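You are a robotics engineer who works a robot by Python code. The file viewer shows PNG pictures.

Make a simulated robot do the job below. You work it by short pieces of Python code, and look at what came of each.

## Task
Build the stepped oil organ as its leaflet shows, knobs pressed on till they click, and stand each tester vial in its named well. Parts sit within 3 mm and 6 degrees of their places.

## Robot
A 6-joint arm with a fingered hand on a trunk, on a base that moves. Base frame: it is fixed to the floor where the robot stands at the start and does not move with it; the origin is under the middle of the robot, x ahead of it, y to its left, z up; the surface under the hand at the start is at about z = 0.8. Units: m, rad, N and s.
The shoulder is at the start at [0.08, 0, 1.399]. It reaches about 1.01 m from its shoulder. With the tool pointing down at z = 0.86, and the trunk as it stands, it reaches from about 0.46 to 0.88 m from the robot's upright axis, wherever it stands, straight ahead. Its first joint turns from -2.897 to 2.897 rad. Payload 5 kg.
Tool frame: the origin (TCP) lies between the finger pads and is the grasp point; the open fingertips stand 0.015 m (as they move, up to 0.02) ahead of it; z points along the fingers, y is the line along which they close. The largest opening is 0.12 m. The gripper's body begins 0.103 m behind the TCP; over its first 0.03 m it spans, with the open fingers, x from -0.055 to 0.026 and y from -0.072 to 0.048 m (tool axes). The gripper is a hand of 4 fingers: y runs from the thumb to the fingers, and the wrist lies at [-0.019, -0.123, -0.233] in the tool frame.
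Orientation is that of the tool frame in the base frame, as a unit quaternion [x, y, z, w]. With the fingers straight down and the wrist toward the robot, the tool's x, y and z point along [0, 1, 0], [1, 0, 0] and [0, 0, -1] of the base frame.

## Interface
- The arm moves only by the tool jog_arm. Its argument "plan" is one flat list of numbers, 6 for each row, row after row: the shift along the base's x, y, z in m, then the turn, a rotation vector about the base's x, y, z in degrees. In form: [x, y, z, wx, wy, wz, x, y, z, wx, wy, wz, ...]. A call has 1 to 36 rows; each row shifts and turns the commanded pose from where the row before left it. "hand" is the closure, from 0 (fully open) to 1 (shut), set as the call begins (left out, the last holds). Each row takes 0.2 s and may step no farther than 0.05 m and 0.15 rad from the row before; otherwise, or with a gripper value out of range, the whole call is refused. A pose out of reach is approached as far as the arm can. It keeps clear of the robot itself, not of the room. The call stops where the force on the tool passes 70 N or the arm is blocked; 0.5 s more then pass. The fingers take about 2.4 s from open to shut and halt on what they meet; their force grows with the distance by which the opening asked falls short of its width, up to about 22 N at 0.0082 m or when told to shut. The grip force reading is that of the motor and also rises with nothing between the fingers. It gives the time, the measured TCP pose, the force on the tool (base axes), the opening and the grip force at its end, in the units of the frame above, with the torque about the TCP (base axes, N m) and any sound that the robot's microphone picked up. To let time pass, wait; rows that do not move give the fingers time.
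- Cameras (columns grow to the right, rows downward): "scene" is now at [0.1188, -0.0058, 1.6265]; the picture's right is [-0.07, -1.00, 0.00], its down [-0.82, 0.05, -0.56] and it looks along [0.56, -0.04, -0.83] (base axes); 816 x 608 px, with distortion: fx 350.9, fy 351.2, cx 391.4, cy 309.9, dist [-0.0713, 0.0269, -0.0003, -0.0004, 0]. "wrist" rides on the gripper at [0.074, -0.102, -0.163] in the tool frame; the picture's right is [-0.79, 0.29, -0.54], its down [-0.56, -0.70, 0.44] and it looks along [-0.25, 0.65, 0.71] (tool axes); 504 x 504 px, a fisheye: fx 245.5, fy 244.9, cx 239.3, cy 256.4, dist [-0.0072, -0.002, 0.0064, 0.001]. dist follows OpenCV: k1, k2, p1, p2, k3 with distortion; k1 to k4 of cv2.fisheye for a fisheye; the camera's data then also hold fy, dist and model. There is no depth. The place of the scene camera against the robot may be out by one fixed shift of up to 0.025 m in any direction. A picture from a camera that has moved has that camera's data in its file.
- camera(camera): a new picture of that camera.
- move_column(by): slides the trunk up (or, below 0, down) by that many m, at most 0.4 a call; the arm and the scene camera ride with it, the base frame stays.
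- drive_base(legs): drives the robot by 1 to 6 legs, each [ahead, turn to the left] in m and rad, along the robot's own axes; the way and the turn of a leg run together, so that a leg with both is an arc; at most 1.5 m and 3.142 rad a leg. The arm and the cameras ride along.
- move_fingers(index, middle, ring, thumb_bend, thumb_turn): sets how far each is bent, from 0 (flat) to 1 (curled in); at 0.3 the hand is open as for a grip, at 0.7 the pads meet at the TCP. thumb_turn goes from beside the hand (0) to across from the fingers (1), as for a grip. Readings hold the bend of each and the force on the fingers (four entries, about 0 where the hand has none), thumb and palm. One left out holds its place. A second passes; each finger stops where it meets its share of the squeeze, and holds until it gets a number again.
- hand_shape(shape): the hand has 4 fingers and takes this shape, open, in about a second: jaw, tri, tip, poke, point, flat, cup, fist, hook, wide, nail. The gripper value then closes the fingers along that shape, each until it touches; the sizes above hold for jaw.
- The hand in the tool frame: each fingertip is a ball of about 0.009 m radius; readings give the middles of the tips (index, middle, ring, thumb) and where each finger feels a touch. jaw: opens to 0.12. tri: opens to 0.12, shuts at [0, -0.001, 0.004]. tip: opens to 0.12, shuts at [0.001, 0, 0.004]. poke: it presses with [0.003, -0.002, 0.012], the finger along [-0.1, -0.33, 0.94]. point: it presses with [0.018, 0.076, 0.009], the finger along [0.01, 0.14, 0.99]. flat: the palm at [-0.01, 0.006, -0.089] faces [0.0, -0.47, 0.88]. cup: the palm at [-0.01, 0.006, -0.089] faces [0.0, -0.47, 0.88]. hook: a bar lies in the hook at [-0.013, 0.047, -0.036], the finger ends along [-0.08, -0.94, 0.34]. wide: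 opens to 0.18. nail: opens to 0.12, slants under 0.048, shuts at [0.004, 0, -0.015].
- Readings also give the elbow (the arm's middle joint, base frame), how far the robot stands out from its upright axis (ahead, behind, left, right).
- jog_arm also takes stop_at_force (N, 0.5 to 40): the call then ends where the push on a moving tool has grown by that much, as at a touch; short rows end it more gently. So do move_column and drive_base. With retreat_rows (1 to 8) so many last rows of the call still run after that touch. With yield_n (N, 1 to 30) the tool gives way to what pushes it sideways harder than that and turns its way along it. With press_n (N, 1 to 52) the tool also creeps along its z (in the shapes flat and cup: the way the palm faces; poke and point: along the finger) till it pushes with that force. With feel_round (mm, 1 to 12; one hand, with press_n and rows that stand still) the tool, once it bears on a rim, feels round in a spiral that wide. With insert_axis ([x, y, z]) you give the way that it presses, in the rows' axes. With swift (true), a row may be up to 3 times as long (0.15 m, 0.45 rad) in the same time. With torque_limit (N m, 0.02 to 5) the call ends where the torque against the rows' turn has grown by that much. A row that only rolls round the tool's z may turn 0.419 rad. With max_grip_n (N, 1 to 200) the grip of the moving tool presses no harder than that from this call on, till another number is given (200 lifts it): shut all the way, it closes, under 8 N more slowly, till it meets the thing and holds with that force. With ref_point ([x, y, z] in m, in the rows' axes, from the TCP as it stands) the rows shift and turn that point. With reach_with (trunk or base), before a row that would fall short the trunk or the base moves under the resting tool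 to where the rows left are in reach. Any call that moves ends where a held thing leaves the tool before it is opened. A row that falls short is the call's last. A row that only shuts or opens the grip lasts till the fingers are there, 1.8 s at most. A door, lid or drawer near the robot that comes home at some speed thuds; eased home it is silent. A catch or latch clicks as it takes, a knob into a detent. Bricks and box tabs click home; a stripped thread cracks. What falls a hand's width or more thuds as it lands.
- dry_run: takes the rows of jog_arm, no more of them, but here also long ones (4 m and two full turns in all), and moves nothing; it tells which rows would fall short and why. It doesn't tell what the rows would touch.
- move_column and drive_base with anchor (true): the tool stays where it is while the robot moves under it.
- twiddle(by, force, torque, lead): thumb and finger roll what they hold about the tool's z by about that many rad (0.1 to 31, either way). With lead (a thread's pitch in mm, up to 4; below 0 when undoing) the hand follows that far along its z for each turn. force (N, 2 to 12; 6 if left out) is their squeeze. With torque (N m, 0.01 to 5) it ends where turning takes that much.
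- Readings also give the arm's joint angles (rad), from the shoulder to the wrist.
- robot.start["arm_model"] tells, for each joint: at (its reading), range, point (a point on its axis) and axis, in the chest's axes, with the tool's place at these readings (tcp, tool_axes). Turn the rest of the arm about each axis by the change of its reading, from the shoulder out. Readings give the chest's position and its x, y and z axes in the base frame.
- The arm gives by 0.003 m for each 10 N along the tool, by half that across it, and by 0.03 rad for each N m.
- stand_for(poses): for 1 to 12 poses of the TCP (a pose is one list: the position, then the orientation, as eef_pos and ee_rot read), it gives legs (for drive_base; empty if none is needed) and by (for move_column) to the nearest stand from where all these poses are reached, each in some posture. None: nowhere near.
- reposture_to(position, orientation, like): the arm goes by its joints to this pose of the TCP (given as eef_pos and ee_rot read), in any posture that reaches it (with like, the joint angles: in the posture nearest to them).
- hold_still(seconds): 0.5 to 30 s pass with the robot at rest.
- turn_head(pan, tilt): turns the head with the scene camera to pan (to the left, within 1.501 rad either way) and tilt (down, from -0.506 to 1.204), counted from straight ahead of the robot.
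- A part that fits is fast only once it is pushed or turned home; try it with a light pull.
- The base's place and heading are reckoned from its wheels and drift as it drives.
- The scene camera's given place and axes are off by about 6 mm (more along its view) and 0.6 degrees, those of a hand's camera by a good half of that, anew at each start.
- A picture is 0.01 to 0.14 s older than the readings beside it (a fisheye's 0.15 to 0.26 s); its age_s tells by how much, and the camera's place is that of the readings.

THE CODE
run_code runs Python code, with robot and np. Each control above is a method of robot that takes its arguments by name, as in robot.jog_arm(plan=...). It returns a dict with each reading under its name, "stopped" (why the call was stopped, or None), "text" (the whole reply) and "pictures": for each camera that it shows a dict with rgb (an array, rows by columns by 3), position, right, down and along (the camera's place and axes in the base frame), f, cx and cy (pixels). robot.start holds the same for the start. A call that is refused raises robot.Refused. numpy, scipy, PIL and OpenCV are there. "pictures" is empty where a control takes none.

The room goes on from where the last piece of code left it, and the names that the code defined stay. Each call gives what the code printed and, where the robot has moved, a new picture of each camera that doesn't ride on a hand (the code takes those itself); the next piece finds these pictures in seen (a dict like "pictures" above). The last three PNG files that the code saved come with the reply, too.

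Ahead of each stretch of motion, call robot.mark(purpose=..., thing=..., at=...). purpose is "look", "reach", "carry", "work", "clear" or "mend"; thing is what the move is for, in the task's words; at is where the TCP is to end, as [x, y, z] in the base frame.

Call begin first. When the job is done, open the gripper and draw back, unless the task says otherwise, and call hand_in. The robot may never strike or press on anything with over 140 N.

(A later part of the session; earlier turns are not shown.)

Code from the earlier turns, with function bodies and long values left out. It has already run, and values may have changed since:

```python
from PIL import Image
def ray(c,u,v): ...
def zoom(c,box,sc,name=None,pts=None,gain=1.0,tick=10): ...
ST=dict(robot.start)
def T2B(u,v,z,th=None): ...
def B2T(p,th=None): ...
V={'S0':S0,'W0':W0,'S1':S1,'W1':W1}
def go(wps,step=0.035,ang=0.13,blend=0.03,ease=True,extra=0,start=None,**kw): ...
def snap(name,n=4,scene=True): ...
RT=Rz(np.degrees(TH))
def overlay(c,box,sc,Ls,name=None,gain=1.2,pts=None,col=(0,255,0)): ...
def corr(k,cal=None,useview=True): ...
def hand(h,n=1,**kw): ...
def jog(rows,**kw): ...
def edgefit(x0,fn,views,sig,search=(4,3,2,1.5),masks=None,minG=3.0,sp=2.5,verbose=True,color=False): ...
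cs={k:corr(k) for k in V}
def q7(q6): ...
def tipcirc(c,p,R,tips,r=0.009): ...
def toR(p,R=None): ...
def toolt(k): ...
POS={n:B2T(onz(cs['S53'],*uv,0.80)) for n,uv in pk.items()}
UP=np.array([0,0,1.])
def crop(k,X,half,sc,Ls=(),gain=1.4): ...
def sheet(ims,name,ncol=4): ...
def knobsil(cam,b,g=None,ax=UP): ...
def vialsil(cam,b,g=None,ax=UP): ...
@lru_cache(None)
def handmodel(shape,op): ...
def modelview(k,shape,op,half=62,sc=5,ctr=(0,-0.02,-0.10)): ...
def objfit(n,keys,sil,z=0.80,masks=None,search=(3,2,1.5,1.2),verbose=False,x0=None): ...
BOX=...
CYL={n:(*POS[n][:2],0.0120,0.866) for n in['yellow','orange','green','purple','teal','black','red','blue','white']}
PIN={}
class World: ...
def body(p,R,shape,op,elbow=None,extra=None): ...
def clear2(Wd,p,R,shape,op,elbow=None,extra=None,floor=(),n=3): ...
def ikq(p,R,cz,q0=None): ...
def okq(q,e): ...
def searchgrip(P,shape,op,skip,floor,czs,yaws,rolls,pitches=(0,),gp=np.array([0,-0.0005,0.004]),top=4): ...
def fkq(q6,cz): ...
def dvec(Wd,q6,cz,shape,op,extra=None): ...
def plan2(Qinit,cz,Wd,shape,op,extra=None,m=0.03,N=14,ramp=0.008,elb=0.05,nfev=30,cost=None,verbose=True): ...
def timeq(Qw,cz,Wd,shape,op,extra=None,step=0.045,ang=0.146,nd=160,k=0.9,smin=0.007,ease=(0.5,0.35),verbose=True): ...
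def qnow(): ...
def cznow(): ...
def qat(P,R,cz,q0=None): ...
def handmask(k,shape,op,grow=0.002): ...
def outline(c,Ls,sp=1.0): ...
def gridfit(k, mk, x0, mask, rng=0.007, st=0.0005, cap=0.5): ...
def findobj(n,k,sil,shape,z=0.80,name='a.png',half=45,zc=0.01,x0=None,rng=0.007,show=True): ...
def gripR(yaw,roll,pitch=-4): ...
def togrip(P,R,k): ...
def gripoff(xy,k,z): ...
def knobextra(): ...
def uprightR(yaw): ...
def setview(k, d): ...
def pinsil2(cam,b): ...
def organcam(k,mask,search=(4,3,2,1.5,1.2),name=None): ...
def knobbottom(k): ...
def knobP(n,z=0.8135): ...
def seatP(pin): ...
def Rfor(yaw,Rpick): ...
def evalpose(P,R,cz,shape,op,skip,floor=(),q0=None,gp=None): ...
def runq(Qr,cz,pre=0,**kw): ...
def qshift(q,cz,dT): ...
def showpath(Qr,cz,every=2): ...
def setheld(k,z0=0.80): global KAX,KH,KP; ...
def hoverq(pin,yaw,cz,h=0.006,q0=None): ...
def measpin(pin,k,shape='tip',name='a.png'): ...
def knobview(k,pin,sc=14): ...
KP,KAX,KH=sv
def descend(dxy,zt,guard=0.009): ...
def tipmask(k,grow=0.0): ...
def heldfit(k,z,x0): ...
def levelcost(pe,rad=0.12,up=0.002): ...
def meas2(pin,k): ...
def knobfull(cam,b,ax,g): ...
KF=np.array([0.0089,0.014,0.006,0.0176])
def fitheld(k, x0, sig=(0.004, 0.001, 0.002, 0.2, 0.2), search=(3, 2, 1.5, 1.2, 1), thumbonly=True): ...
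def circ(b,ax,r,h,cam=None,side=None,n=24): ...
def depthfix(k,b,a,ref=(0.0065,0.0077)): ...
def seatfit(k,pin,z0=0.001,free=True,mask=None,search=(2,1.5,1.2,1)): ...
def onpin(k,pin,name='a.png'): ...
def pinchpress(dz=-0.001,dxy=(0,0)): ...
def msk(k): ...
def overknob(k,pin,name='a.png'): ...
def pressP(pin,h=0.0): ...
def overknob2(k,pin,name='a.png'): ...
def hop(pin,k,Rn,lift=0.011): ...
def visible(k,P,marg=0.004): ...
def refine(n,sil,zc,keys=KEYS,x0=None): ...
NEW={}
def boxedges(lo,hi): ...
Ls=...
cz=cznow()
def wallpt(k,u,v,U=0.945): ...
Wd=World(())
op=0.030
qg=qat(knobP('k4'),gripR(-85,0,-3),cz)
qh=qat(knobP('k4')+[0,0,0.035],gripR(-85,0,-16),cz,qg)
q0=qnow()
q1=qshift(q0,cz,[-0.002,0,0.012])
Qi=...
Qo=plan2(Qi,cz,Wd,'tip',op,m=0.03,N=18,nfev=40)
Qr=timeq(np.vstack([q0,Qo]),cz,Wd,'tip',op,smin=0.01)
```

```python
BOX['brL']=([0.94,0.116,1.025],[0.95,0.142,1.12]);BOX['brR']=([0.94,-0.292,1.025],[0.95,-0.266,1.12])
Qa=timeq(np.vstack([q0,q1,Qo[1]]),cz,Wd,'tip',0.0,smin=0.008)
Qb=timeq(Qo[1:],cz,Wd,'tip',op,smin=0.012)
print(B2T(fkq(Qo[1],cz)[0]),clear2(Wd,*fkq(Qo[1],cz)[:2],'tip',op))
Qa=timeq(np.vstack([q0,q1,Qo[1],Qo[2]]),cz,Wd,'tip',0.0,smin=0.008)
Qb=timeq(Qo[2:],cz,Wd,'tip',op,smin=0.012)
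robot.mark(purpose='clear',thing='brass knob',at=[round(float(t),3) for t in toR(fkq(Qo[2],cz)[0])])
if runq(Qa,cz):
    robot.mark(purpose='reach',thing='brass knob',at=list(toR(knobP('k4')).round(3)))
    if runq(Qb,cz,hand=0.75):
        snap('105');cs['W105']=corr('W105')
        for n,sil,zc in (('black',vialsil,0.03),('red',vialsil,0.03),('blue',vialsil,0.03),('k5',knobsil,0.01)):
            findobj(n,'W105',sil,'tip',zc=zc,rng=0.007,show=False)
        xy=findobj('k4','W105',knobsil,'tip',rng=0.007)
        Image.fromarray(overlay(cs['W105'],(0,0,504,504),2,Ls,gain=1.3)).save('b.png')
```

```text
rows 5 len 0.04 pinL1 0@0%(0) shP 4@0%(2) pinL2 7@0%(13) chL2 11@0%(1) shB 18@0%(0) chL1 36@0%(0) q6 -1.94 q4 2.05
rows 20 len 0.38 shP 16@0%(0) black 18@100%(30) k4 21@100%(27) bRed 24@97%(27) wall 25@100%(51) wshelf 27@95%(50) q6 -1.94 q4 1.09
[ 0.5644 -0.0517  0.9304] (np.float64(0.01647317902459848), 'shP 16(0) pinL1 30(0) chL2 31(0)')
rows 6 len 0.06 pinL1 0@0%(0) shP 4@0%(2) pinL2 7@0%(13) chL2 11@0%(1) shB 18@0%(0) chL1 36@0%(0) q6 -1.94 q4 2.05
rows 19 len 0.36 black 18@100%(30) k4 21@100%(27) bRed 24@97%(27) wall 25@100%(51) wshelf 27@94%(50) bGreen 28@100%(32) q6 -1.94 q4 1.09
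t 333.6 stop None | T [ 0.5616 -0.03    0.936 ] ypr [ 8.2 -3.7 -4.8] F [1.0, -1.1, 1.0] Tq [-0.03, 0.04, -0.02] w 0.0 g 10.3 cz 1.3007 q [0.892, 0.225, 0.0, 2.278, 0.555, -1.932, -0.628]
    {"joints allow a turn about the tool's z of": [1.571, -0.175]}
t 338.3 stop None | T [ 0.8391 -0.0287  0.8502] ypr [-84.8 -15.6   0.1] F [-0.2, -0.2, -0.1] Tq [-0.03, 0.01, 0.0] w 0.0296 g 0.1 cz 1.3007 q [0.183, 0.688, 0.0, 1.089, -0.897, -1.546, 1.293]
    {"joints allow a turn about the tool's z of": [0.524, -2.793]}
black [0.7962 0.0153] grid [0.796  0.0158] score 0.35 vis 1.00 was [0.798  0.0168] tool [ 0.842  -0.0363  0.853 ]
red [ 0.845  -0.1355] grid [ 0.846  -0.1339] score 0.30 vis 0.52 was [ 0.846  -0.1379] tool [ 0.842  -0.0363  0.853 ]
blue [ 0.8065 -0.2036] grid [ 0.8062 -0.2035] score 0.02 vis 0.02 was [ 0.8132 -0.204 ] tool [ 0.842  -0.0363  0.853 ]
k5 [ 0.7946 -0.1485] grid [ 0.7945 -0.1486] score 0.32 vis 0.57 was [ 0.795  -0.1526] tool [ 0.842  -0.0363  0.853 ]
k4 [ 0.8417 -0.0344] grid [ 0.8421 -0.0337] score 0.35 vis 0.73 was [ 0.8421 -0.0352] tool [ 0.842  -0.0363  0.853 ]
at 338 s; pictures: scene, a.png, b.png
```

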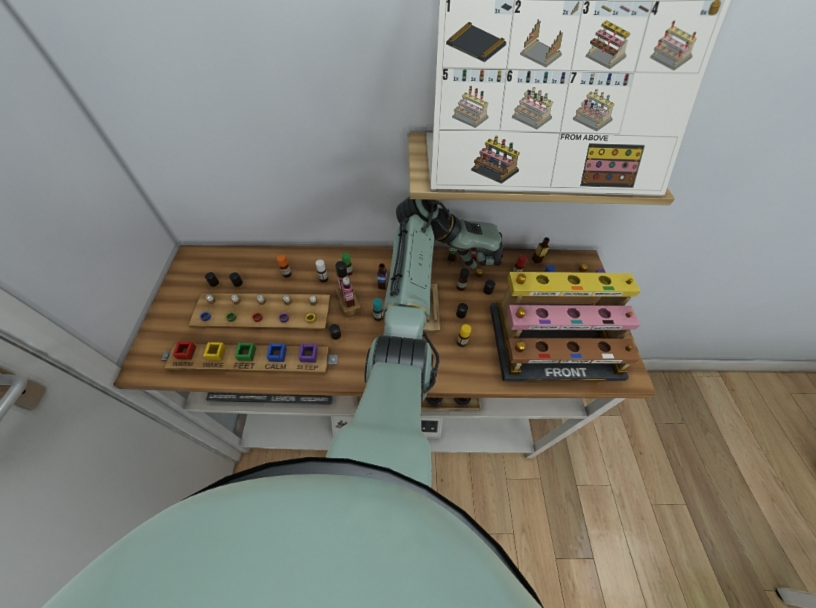

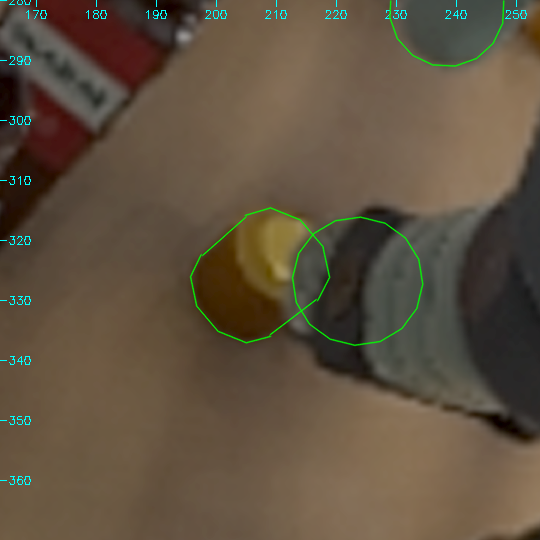

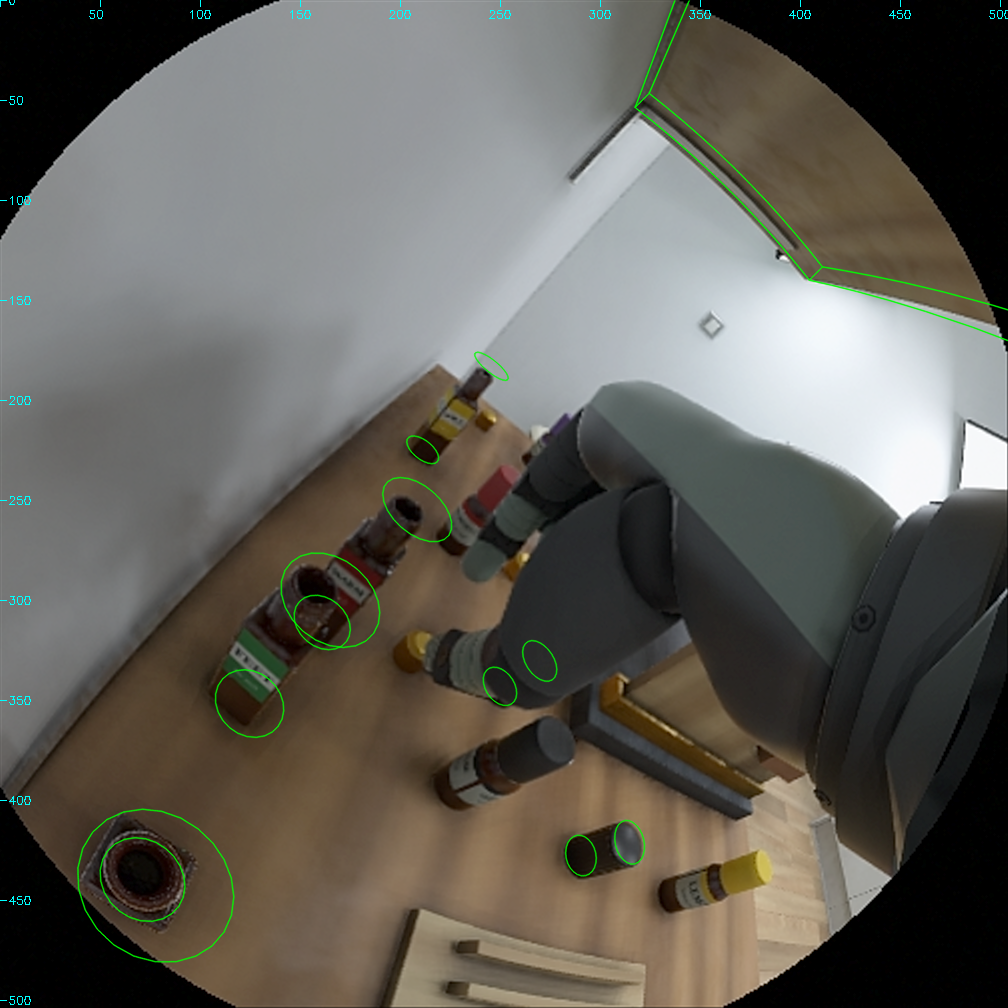

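```python
def togrip2(P,R,k,**kw):
    pt,Rt=togrip(P,R,k);go([(pt,Rt)],**kw)
togrip2(T2B(xy[0],xy[1],0.8175),gripR(-85,0,-3),'W105',step=0.012,ang=0.08)
def knobmeas(n,k,x0,name='a.png'):
    cs[k]=corr(k);c=cs[k];x1=findobj(n,k,knobsil,'tip',x0=x0,rng=0.005,show=False)
    x=edgefit(x1,lambda x,kk:knobfull(c['position'],T2B(x[0],x[1],0.8),UP,KF),{k:c},[0.002]*2,search=(1.5,1.2,1),sp=1.0,masks={k:tipmask(k)},verbose=False)
    p,R=toolt(k);ft=np.array(V[k]['st']['fingertips'])
    Image.fromarray(crop(k,T2B(*x,0.808),40,8,knobfull(c['position'],T2B(*x,0.8),UP,KF)+tipcirc(c,p,R,ft[::3]),gain=1.6)).save(name)
    print(x.round(4),'tips',ft[::3].tolist());return x,gripoff(x,k,0.8135)
snap('106');xy,d=knobmeas('k4','W106',xy)
```

```text
t 339.6 stop None | T [ 0.8389 -0.0273  0.8209] ypr [-84.4  -2.6  -0. ] F [0.9, 0.3, -0.9] Tq [0.01, 0.0, -0.02] w 0.0296 g 0.1 cz 1.3007 q [0.255, 0.719, 0.0, 1.049, -0.661, -1.555, 1.243]
    {"joints allow a turn about the tool's z of": [0.524, -2.443]}
   now [ 0.8373 -0.0272  0.8195] [-84.46  -2.54   0.04] err mm [-1.2  0.7 -2. ] rows 4
k4 [ 0.8414 -0.0362] grid [ 0.8417 -0.0364] score 0.35 vis 0.95 was [ 0.8417 -0.0344] tool [ 0.84   -0.0343  0.8196]
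[ 0.8413 -0.0365] tips [[0.0014, 0.0243, 0.0056], [-0.0003, -0.0246, 0.0043]]
offset table mm [ 0.8 -2.8 -1.7] tool [0.6 2.8 1.8] eef z 0.8209
at 340 s; pictures: scene, a.png
```

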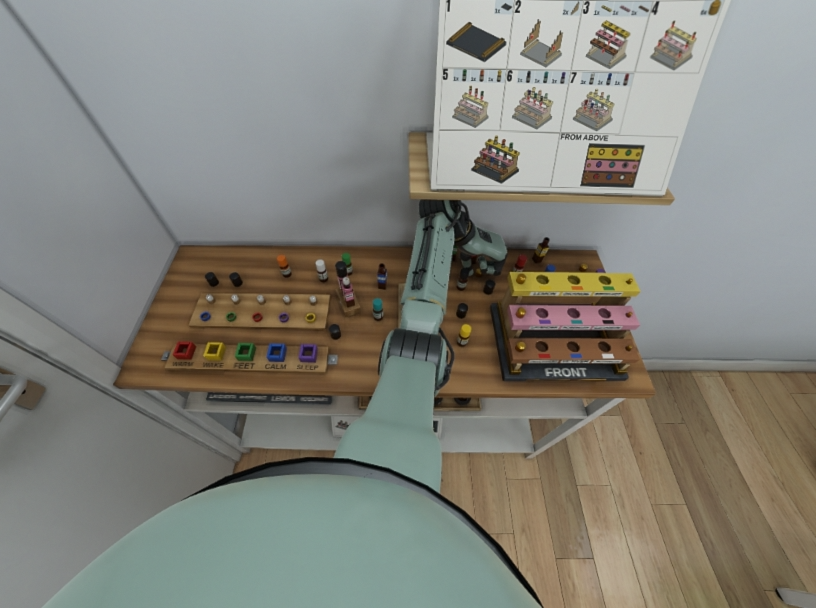

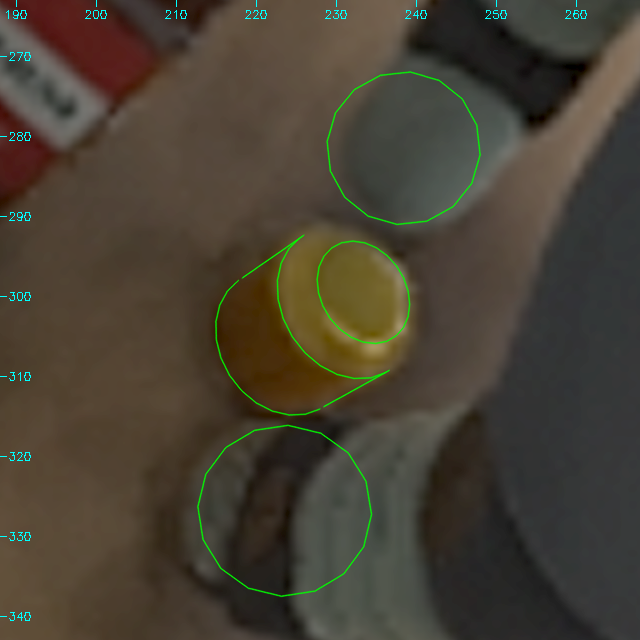

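```python
jog([[0.0003,-0.0026,-0.0012],[0,0,-0.0012]],stop_at_force=2)
snap('107',scene=False);xy,d=knobmeas('k4','W107',xy)
p,R=toolt('W107')
def pinch(name,n=8):
    hand(1.0,2,max_grip_n=n)
    snap(name,scene=False);k='W'+name;cs[k]=corr(k);setheld(k);print(ST.get('touch'))
    x,b,a,im=fitheld(k,np.r_[KP+KAX*(KF[1]-KH),0,0],search=(2,1.5,1.2,1));Image.fromarray(im).save('b.png');return x,b,a
if abs((R.T@RT@d)[0])<0.0011: x,b,a=pinch('108')
```

```text
t 340.3 stop None | T [ 0.839  -0.0298  0.817 ] ypr [-84.4  -2.6  -0. ] F [0.0, 0.0, 0.3] Tq [-0.01, 0.01, 0.01] w 0.0296 g 0.0 cz 1.3007 q [0.258, 0.723, 0.0, 1.033, -0.661, -1.545, 1.246]
    {"joints allow a turn about the tool's z of": [0.524, -2.443]}
   now [ 0.8394 -0.0298  0.8188] [-84.5   -2.57   0.01] moved [ 2.1 -2.6 -0.7] F_T [0.  0.  0.3] ff [0.0, 0.0, 0.1, 0.1, 0.1, 0.1]
k4 [ 0.8433 -0.0366] grid [ 0.8433 -0.0365] score 0.35 vis 0.84 was [ 0.8413 -0.0365] tool [ 0.8421 -0.0369  0.8189]
[ 0.8432 -0.0363] tips [[0.0014, 0.0243, 0.0056], [-0.0003, -0.0246, 0.0043]]
offset table mm [ 0.6  0.  -1. ] tool [ 0.6 -0.   1. ] eef z 0.817
t 342.0 stop None | T [ 0.8389 -0.0296  0.8168] ypr [-84.4  -2.6  -0. ] F [0.0, -0.4, -0.3] Tq [0.0, 0.0, 0.03] w 0.0111 g 8.1 cz 1.3007 q [0.258, 0.723, 0.0, 1.033, -0.661, -1.545, 1.246]
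    {'mean force': [-0.29, 0.01, 0.21], 'touch': [[0.002, 0.0098, 0.0054], None, None, [-0.0007, -0.0085, 0.0038]], "joints allow a turn about the tool's z of": [0.524, -2.443]}
   now [ 0.8394 -0.0297  0.8187] [-84.49  -2.59   0.02] ff [7.5, 0.1, 0.0, 0.1, 7.5, 0.0] tips [[0.0021, 0.0159, 0.0058], [-0.0111, -0.0035, -0.0649], [-0.0328, -0.0076, -0.0728], [-0.0001, -0.0146, 0.004]] bend [0.64, 0.98, 1.0, 0.67, 1.0]
KP [0.0006 0.0006 0.0046] KAX [ 0.0004  0.0452 -0.999 ] KH 0.014156064132839541 at [ 0.8428 -0.0376  0.8142]
[[0.002, 0.0098, 0.0054], None, None, [-0.0007, -0.0085, 0.0038]]
edgefit n 36 med 0.16 inl 0.97
W108 x [ 0.0001  0.001   0.004  -0.0001  0.0261] axis(table) [ 0.002 -0.026  1.   ] tilt 1.5 bottom [ 0.8423 -0.0375  0.8007] tip dist [0.0152 0.0155] tip h [0.0133 0.0129]
at 342 s; pictures: scene, a.png, b.png
```

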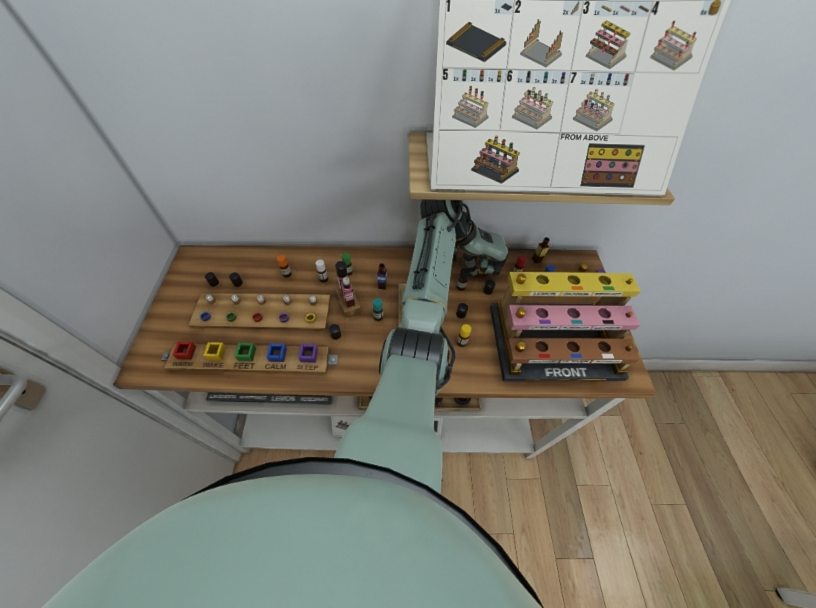

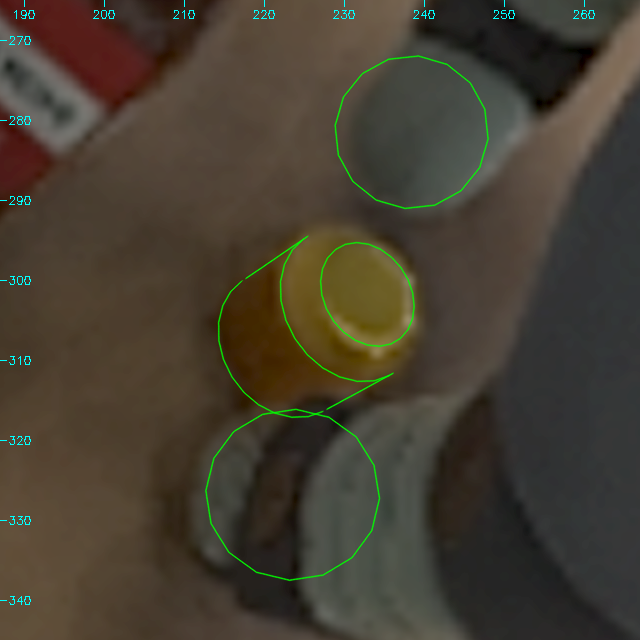

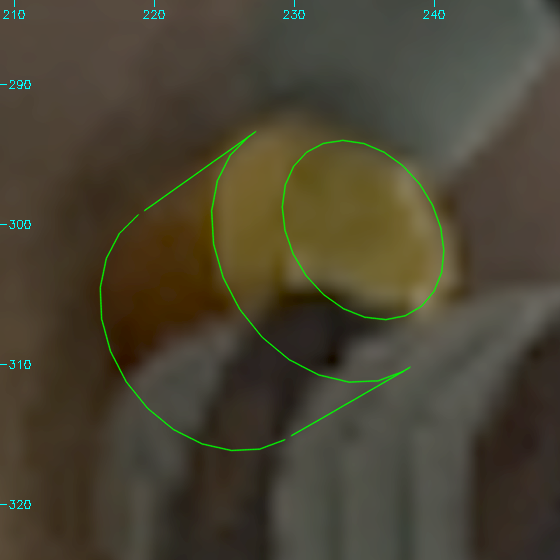

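```python
KH=0.0136;KP=np.array([0.0002,0.0008,0.0045]);CYL.pop('k4',None)
for n_ in ('R1','R2','R3'): CYL['pin'+n_]=(PIN[n_][0],PIN[n_][1],0.004,PIN[n_][2])
cz=cznow();qh,ph=hoverq('R1',-85,cz)
q0=qnow();q1=qshift(q0,cz,[0,0,0.010]);Wd=World(('pinR1',));ex=knobextra()
Qi=[q1,qat(T2B(0.842,-0.035,0.85),gripR(-85,0,-16),cz,q0),qat(T2B(0.79,-0.012,0.925),gripR(-78,4,-32),cz,q0),qat(T2B(0.68,-0.01,0.94),gripR(-75,4,-20),cz,q0),qat(T2B(0.57,-0.06,0.94),gripR(-80,4,-8),cz,q0),qat(T2B(0.555,-0.2,0.925),gripR(-85,2,-4),cz,q0),qh]
Qo=plan2(Qi,cz,Wd,'tip',0.015,ex,m=0.03,N=20,nfev=40,cost=levelcost(ph,0.10,0.004))
Qr=timeq(Qo,cz,Wd,'tip',0.015,ex,smin=0.012);showpath(Qr,cz)
```

```text
opt 2.3s 0.504
rows 26 len 0.63 table 8@0%(62) shB 13@100%(62) wshelf 15@0%(50) chR2 17@100%(62) black 17@0%(31) shP 19@100%(1) q6 -1.8 q4 1.06
   [ 0.84  -0.035  0.828] [-85.  -3.   0.] [ 0.26  0.73  1.06 -0.66 -1.57  1.23]
   [ 0.841 -0.049  0.841] [-83. -11.  -1.] [ 0.23  0.7   1.09 -0.8  -1.52  1.22]
   [ 0.832 -0.062  0.878] [-81. -24.  -2.] [ 0.19  0.63  1.2  -1.02 -1.47  1.18]
   [ 0.807 -0.033  0.91 ] [-76. -32.  -1.] [ 0.13  0.49  1.44 -1.12 -1.45  1.1 ]
   [ 0.772 -0.011  0.938] [-74. -32.   3.] [ 0.1   0.39  1.69 -1.1  -1.5   1.03]
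   [ 0.722 -0.002  0.959] [-76. -28.   7.] [ 0.1   0.31  1.92 -1.04 -1.59  0.97]
   [ 0.674 -0.005  0.975] [-79. -25.   9.] [ 0.12  0.26  2.09 -1.01 -1.69  0.92]
   [ 0.632 -0.028  0.981] [-83. -23.   9.] [ 0.19  0.23  2.19 -0.99 -1.76  0.86]
   [ 0.598 -0.071  0.978] [-88. -20.   7.] [ 0.31  0.24  2.21 -0.94 -1.8   0.8 ]
   [ 0.578 -0.133  0.967] [-91. -17.   4.] [ 0.49  0.28  2.15 -0.84 -1.79  0.73]
   [ 0.572 -0.197  0.952] [-91. -13.   1.] [ 0.64  0.35  2.02 -0.72 -1.76  0.66]
   [ 0.57  -0.251  0.937] [-90.  -9.  -0.] [ 0.77  0.43  1.89 -0.59 -1.71  0.6 ]
   [ 0.573 -0.296  0.918] [-86.  -4.  -0.] [ 0.87  0.5   1.74 -0.45 -1.65  0.54]
   [ 0.577 -0.309  0.91 ] [-85.  -3.   0.] [ 0.89  0.52  1.68 -0.41 -1.62  0.52]
at 342 s; pictures: none, as the robot has not moved
```

```python
def meas3(pin,k,x0=None):
    d0=measpin(pin,k,name='b.png')
    x,b,a,im=fitheld(k,np.r_[KP+KAX*(KF[1]-KH),0,0] if x0 is None else x0,search=(2.5,2,1.5,1.2,1))
    p,R=toolt(k);d=PIN[pin]-B2T(p+R@b);print('pin-knob fit',(d*1000).round(1),'touch',V[k]['st'].get('touch'),V[k]['st']['fingertips'][::3])
    sheet([im]+knobview(k,pin)[1:] if False else [im,zoom(V[k],(205,285,245,325),14,gain=1.7)],'a.png',2);return d,x
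robot.mark(purpose='carry',thing='brass knob',at=list(toR(ph-[0,0,0.015]).round(3)))
jog([[0,0,0.004],[0,0,0.006]],max_grip_n=7)
if not ST['stopped'] and ST['gripper_width']>0.009 and ST['finger forces'][0]>4:
    if runq(Qr,cz):
        snap('109');d,x=meas3('R1','W109')
```

```text
t 342.9 stop None | T [ 0.8398 -0.0295  0.8265] ypr [-84.4  -2.6  -0. ] F [0.1, -0.7, -0.5] Tq [-0.01, 0.01, -0.04] w 0.0122 g 7.4 cz 1.3007 q [0.258, 0.726, 0.0, 1.052, -0.661, -1.562, 1.232]
    {'touch': [[0.0016, 0.0101, 0.0048], None, None, [0.0002, -0.0078, 0.0038]], "joints allow a turn about the tool's z of": [0.524, -2.443]}
   now [ 0.8391 -0.0298  0.8267] [-84.44  -2.59   0.15] moved [-0.3 -0.2  8. ] F_T [ 0.2 -0.7 -0.5] ff [7.5, 0.1, 0.0, 0.1, 7.4, 0.0]
t 348.6 stop None | T [ 0.5786 -0.3051  0.9101] ypr [-84.8  -3.2   0. ] F [0.0, -0.1, -0.7] Tq [-0.01, 0.04, 0.01] w 0.0118 g 7.4 cz 1.3007 q [0.89, 0.518, 0.0, 1.684, -0.412, -1.616, 0.529]
    {'touch': [[0.0018, 0.0095, 0.0049], None, None, [-0.0003, -0.0077, 0.0045]], "joints allow a turn about the tool's z of": [1.047, -2.618]}
edgefit n 1140 med 0.33 inl 0.75
W109 cam shift [-0.3  2.4  0.7] [-0.36 -0.52  0.15]
pin - knob bottom mm [ 0.6  2.7 -5.6] eef z 0.9101
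edgefit n 44 med 0.23 inl 0.86
W109 x [0.0003 0.0007 0.0043 0.0086 0.0152] axis(table) [ 0.002 -0.011  1.   ] tilt 0.7 bottom [ 0.5766 -0.3122  0.8912] tip dist [0.0153 0.0168] tip h [0.0134 0.0129]
pin-knob fit [ 0.4  2.4 -5.5] touch [[0.0018, 0.0095, 0.0049], None, None, [-0.0003, -0.0077, 0.0045]] [[0.0021, 0.0159, 0.0058], [-0.0003, -0.0161, 0.0044]]
at 349 s; pictures: scene, b.png, a.png
```

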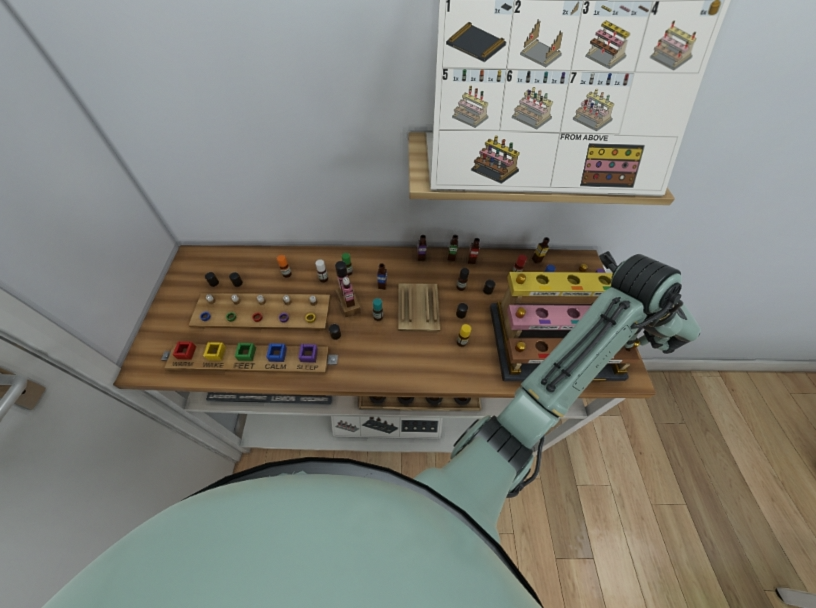

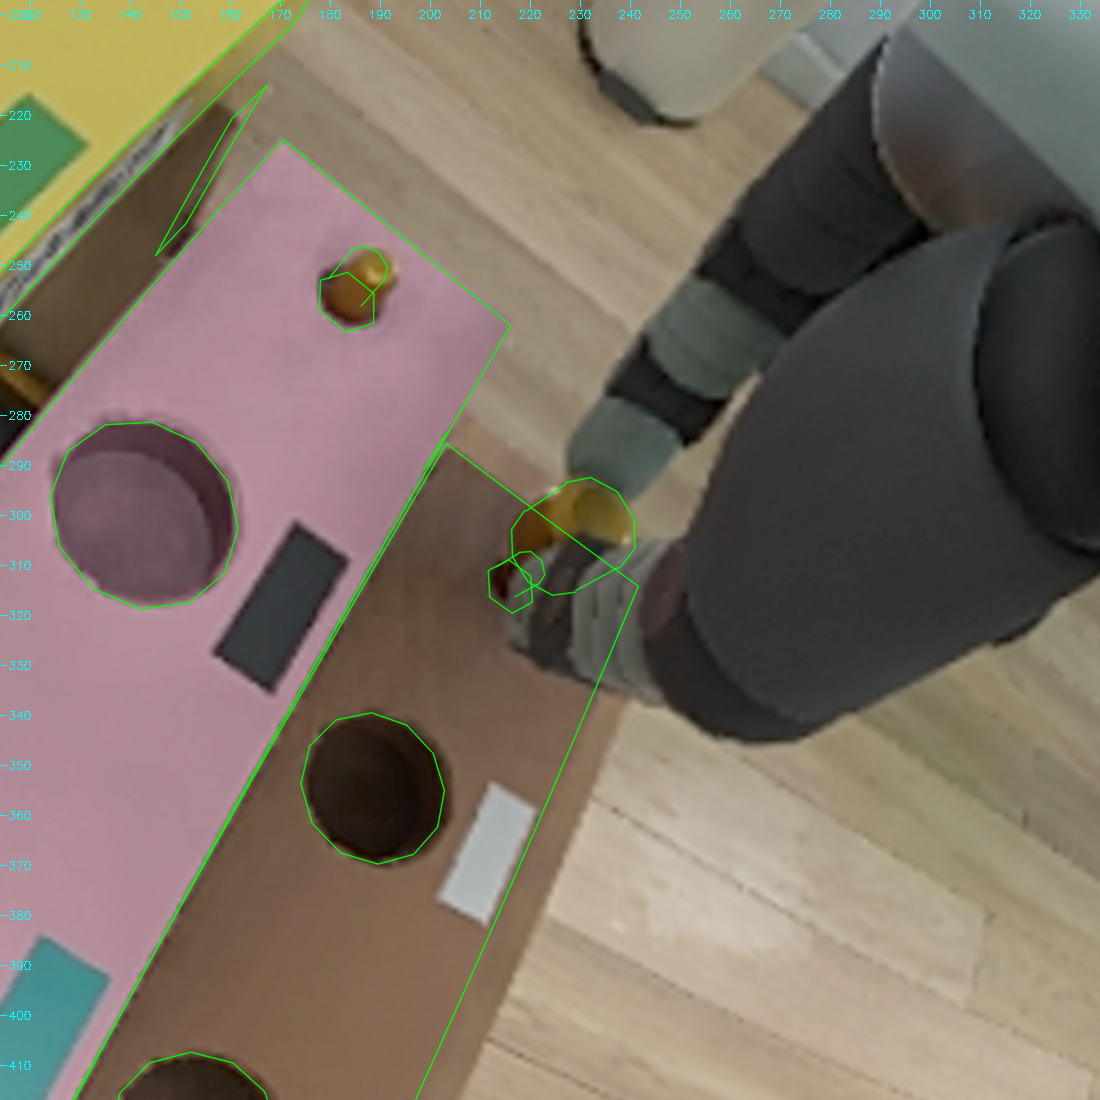

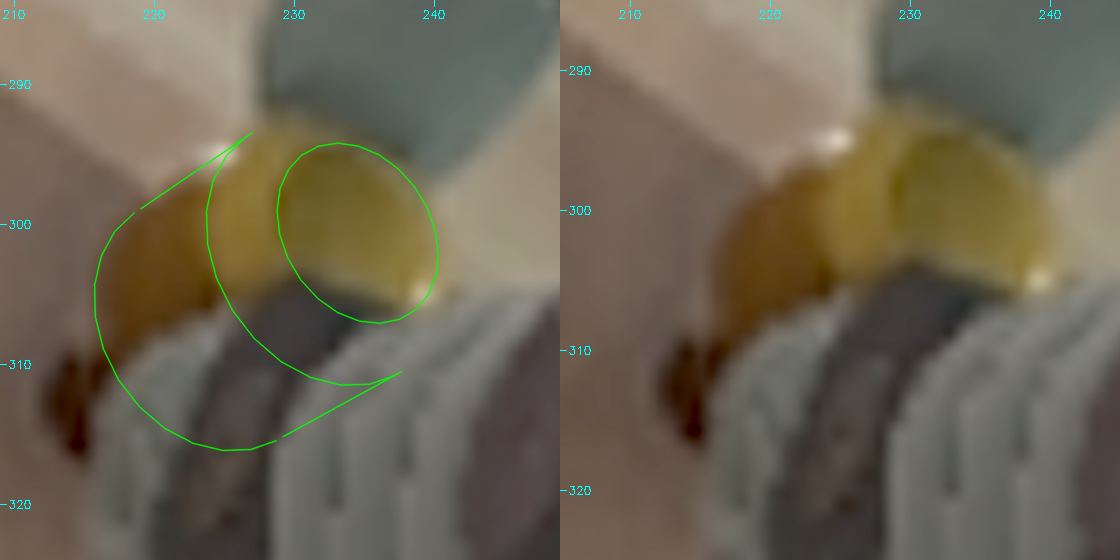

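```python
def pinfit(pin,keys):
    P=PIN[pin]-[0,0,0.009];ks=[k for k in keys if visible(k,T2B(*(P+[0,0,0.006])))]
    views={k:cs[k] for k in ks}
    x=edgefit(np.zeros(2),lambda x,k:pinsil2(views[k]['position'],T2B(*(P+np.r_[x,0]))),views,[0.002]*2,search=(2,1.5,1.2),sp=0.8,verbose=False)
    print(pin,(x*1000).round(1),ks);return x,[crop(k,T2B(*(P+[0,0,0.005])),12,11,pinsil2(cs[k]['position'],T2B(*(P+np.r_[x,0]))),gain=1.4) for k in ks]
ims=[]
for pin in ('R1','R2','R3'):
    x_,im=pinfit(pin,['W109']) if pin!='R1' else (None,[]);ims+=im
    x_,im=pinfit(pin,['W72','W73','W95','W100','W101','W103','W104','W109']);ims+=im[:5]
sheet(ims,'a.png',6)
```

```text
R1 [ 0.  -1.5] ['W72', 'W73', 'W101', 'W103', 'W104']
R2 [-1.3 -0.8] ['W109']
R2 [-1.  -0.9] ['W72', 'W73', 'W95', 'W100', 'W101', 'W103', 'W104', 'W109']
R3 [-1.  -0.2] ['W109']
R3 [-0.9 -0.4] ['W72', 'W73', 'W95', 'W100', 'W101', 'W109']
at 349 s; pictures: a.png
```

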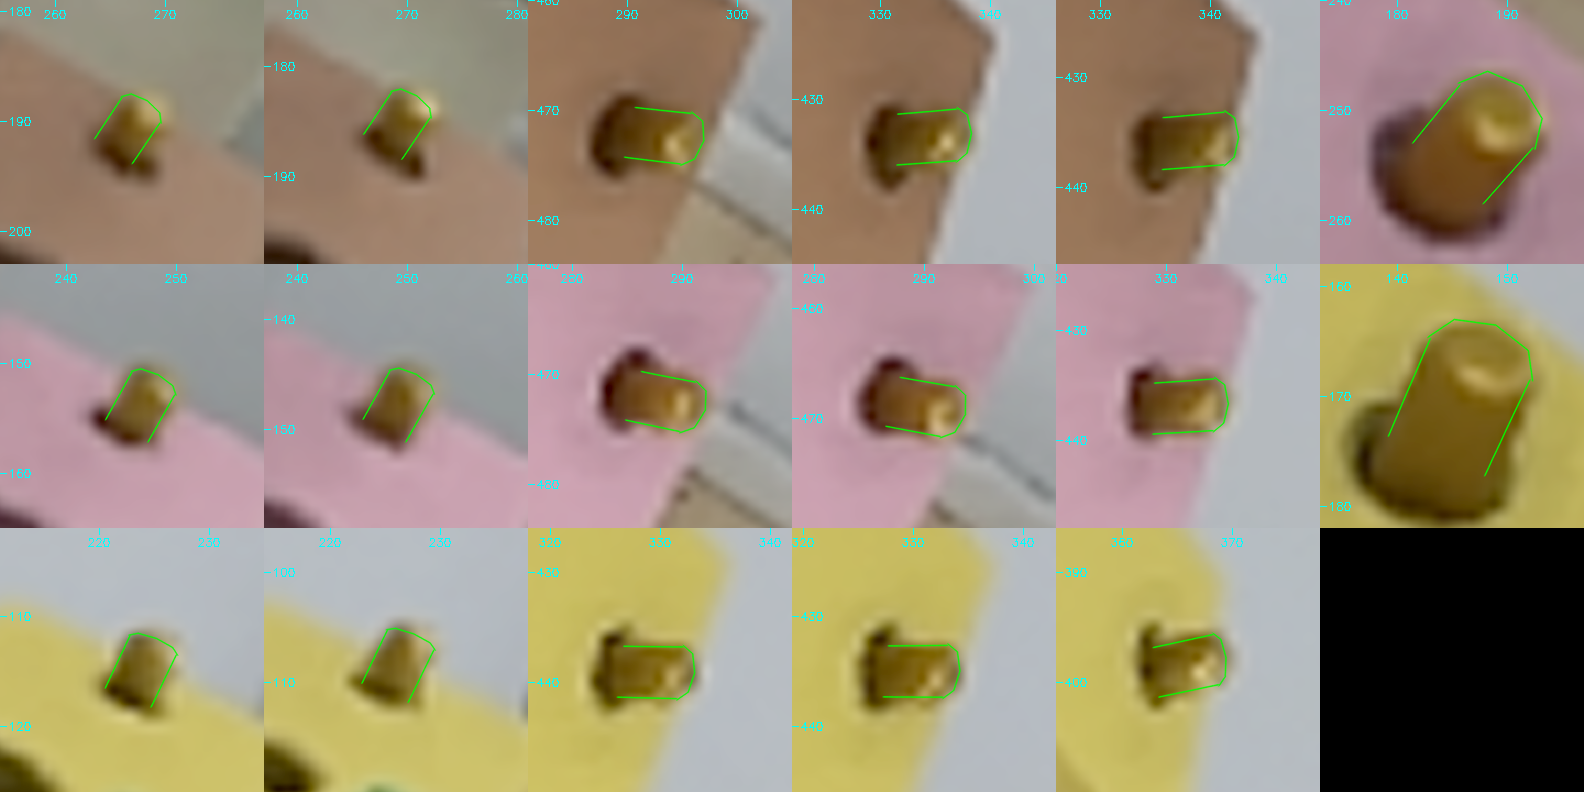

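```python
PIN['R1']+=[-0.0006,-0.001,0];PIN['R2']+=[-0.0011,-0.0007,0];PIN['R3']+=[-0.0009,-0.0003,0]
robot.mark(purpose='work',thing='brass knob',at=[round(float(t),3) for t in np.array(ST['eef_pos'])+[0,0.0015,-0.015]])
jog([[-0.0001,0.0014,-0.0015],[0,0,-0.0015]])
snap('110',scene=False);d,x=meas3('R1','W110',x)
```

```text
t 349.2 stop None | T [ 0.5788 -0.304   0.9058] ypr [-84.8  -3.2   0. ] F [1.3, -0.1, -0.1] Tq [-0.01, -0.02, 0.01] w 0.0118 g 7.0 cz 1.3007 q [0.888, 0.513, 0.0, 1.684, -0.414, -1.609, 0.532]
    {'touch': [[0.0015, 0.0096, 0.005], None, None, [0.0005, -0.0086, 0.0039]], "joints allow a turn about the tool's z of": [1.047, -2.618]}
   now [ 0.5781 -0.3049  0.9073] [-84.63  -3.2    0.18] moved [ 0.6  0.  -2.7] F_T [ 1.3  0.1 -0.1] ff [7.1, 0.0, 0.0, 0.0, 7.1, 0.0]
edgefit n 1137 med 0.32 inl 0.77
W110 cam shift [-0.6  1.9  0.5] [-0.33 -0.48  0.19]
pin - knob bottom mm [-1.   1.2 -3.2] eef z 0.9058
edgefit n 44 med 0.23 inl 0.82
W110 x [0.0003 0.0007 0.0042 0.0027 0.0269] axis(table) [ 0.005 -0.021  1.   ] tilt 1.2 bottom [ 0.5775 -0.3115  0.8888] tip dist [0.0154 0.0167] tip h [0.0135 0.0126]
pin-knob fit [-1.2  0.7 -3.1] touch [[0.0015, 0.0096, 0.005], None, None, [0.0005, -0.0086, 0.0039]] [[0.0021, 0.0159, 0.0058], [-0.0003, -0.0161, 0.0044]]
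at 349 s; pictures: scene, b.png, a.png
```

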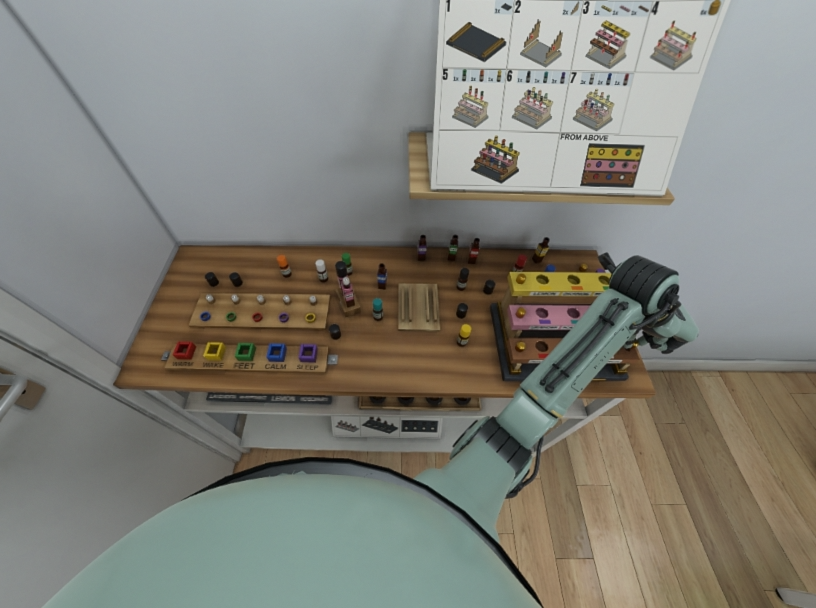

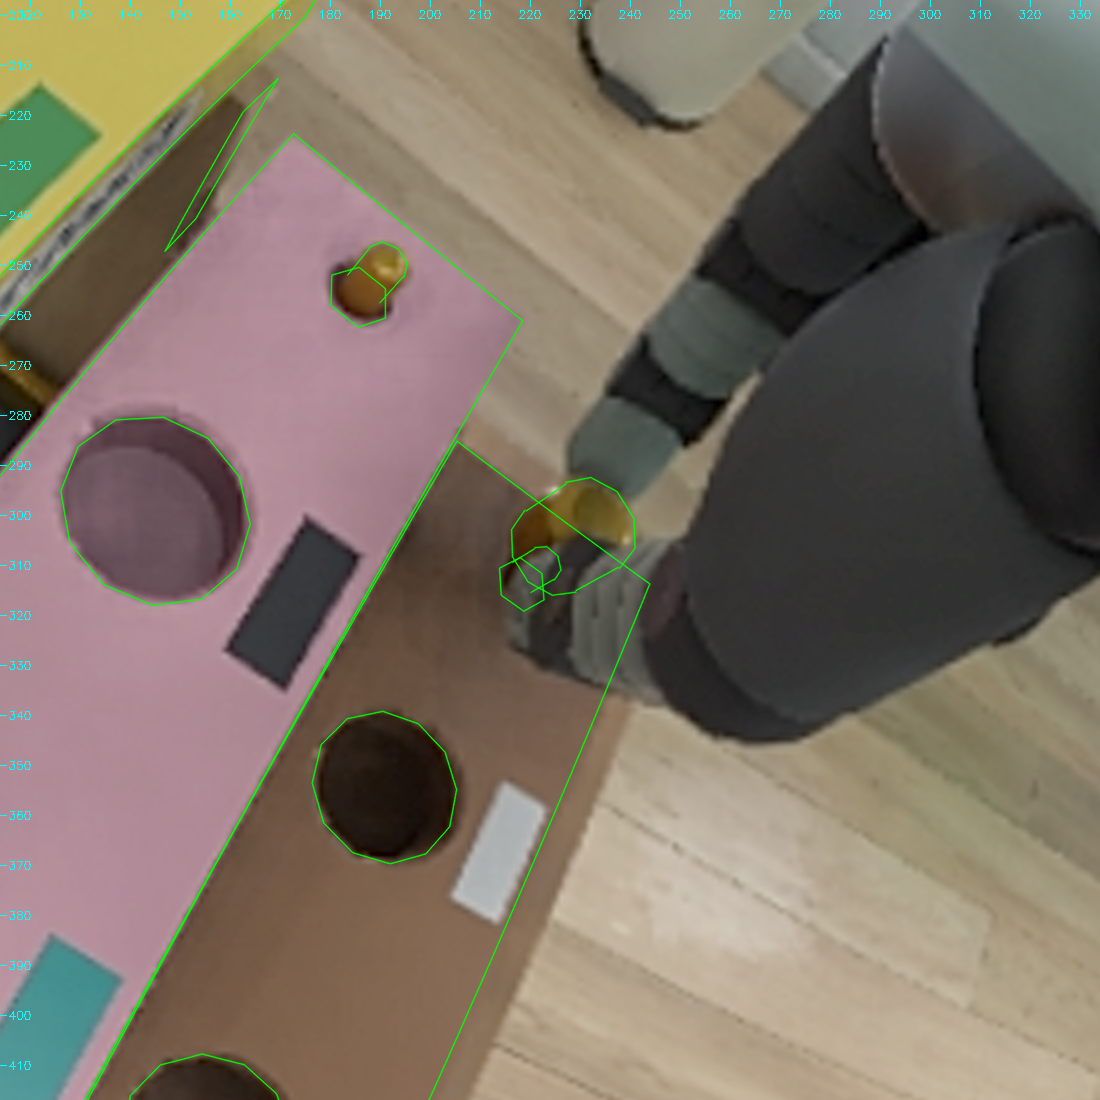

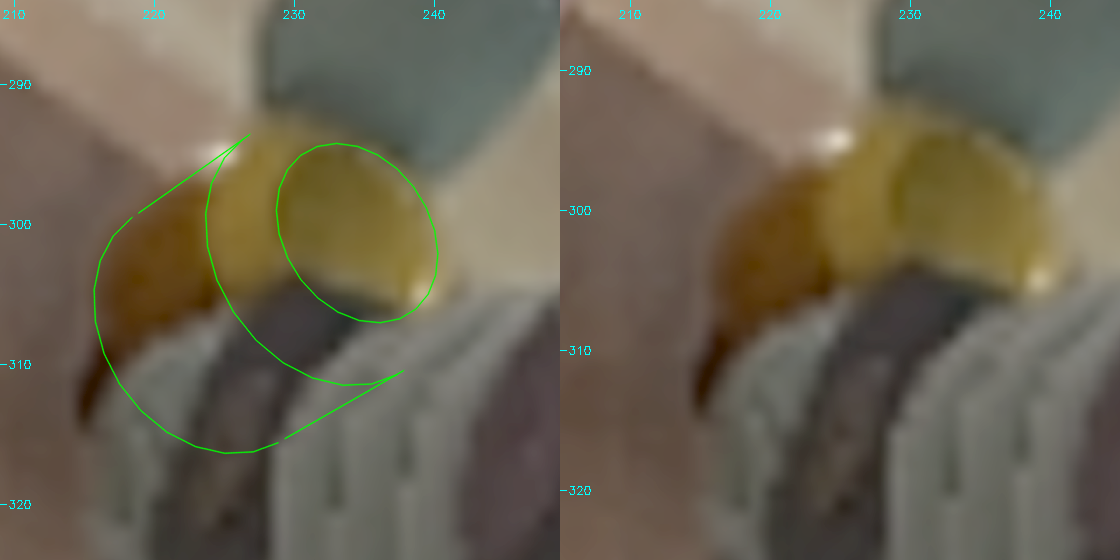

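```python
r=jog([[-0.001,0.0009,-0.0005]]+[[0,0,-0.002]]*9,stop_at_force=5,max_grip_n=20)
snap('111',scene=False);d,x=meas3('R1','W111',x)
```

```text
t 351.4 stop stopped in row 9: the force on the tool changed by as much as was asked; the commanded pose now lies on the row's line, as far along as the tool got | T [ 0.5767 -0.304   0.8959] ypr [-84.8  -3.3   0.3] F [0.3, -0.2, 1.8] Tq [-0.03, 0.02, 0.02] w 0.0103 g 19.9 cz 1.3006 q [0.89, 0.497, 0.0, 1.677, -0.412, -1.587, 0.541]
    {'touch': [[0.0015, 0.0102, 0.005], None, None, [0.0002, -0.0074, 0.0043]], "joints allow a turn about the tool's z of": [1.047, -2.618], 'heard': 'snap', 'stopped in row 9': "the force on the tool changed by as much as was asked; the commanded pose now lies on the row's line, as far along as the tool got"}
   now [ 0.5762 -0.3038  0.8961] [-84.7   -3.18   0.05] moved [ -1.9   1.2 -11.3] F_T [ 0.3 -0.1  1.8] ff [19.8, 0.0, 0.0, 0.0, 20.2, 0.0]
edgefit n 1149 med 0.3 inl 0.74
W111 cam shift [0.1 1.9 1. ] [-0.28 -0.3   0.1 ]
pin - knob bottom mm [0.8 0.2 8.7] eef z 0.8959
edgefit n 36 med 0.18 inl 0.86
W111 x [0.0007 0.001  0.0037 0.0105 0.0886] axis(table) [ 0.002 -0.083  0.997] tilt 4.7 bottom [ 0.5761 -0.3099  0.8775] tip dist [0.0152 0.0148] tip h [0.0138 0.0124]
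pin-knob fit [ 0.2 -0.9  8.2] touch [[0.0015, 0.0102, 0.005], None, None, [0.0002, -0.0074, 0.0043]] [[0.0021, 0.0159, 0.0058], [0.0013, -0.0139, 0.0033]]
at 351 s; pictures: scene, b.png, a.png
```

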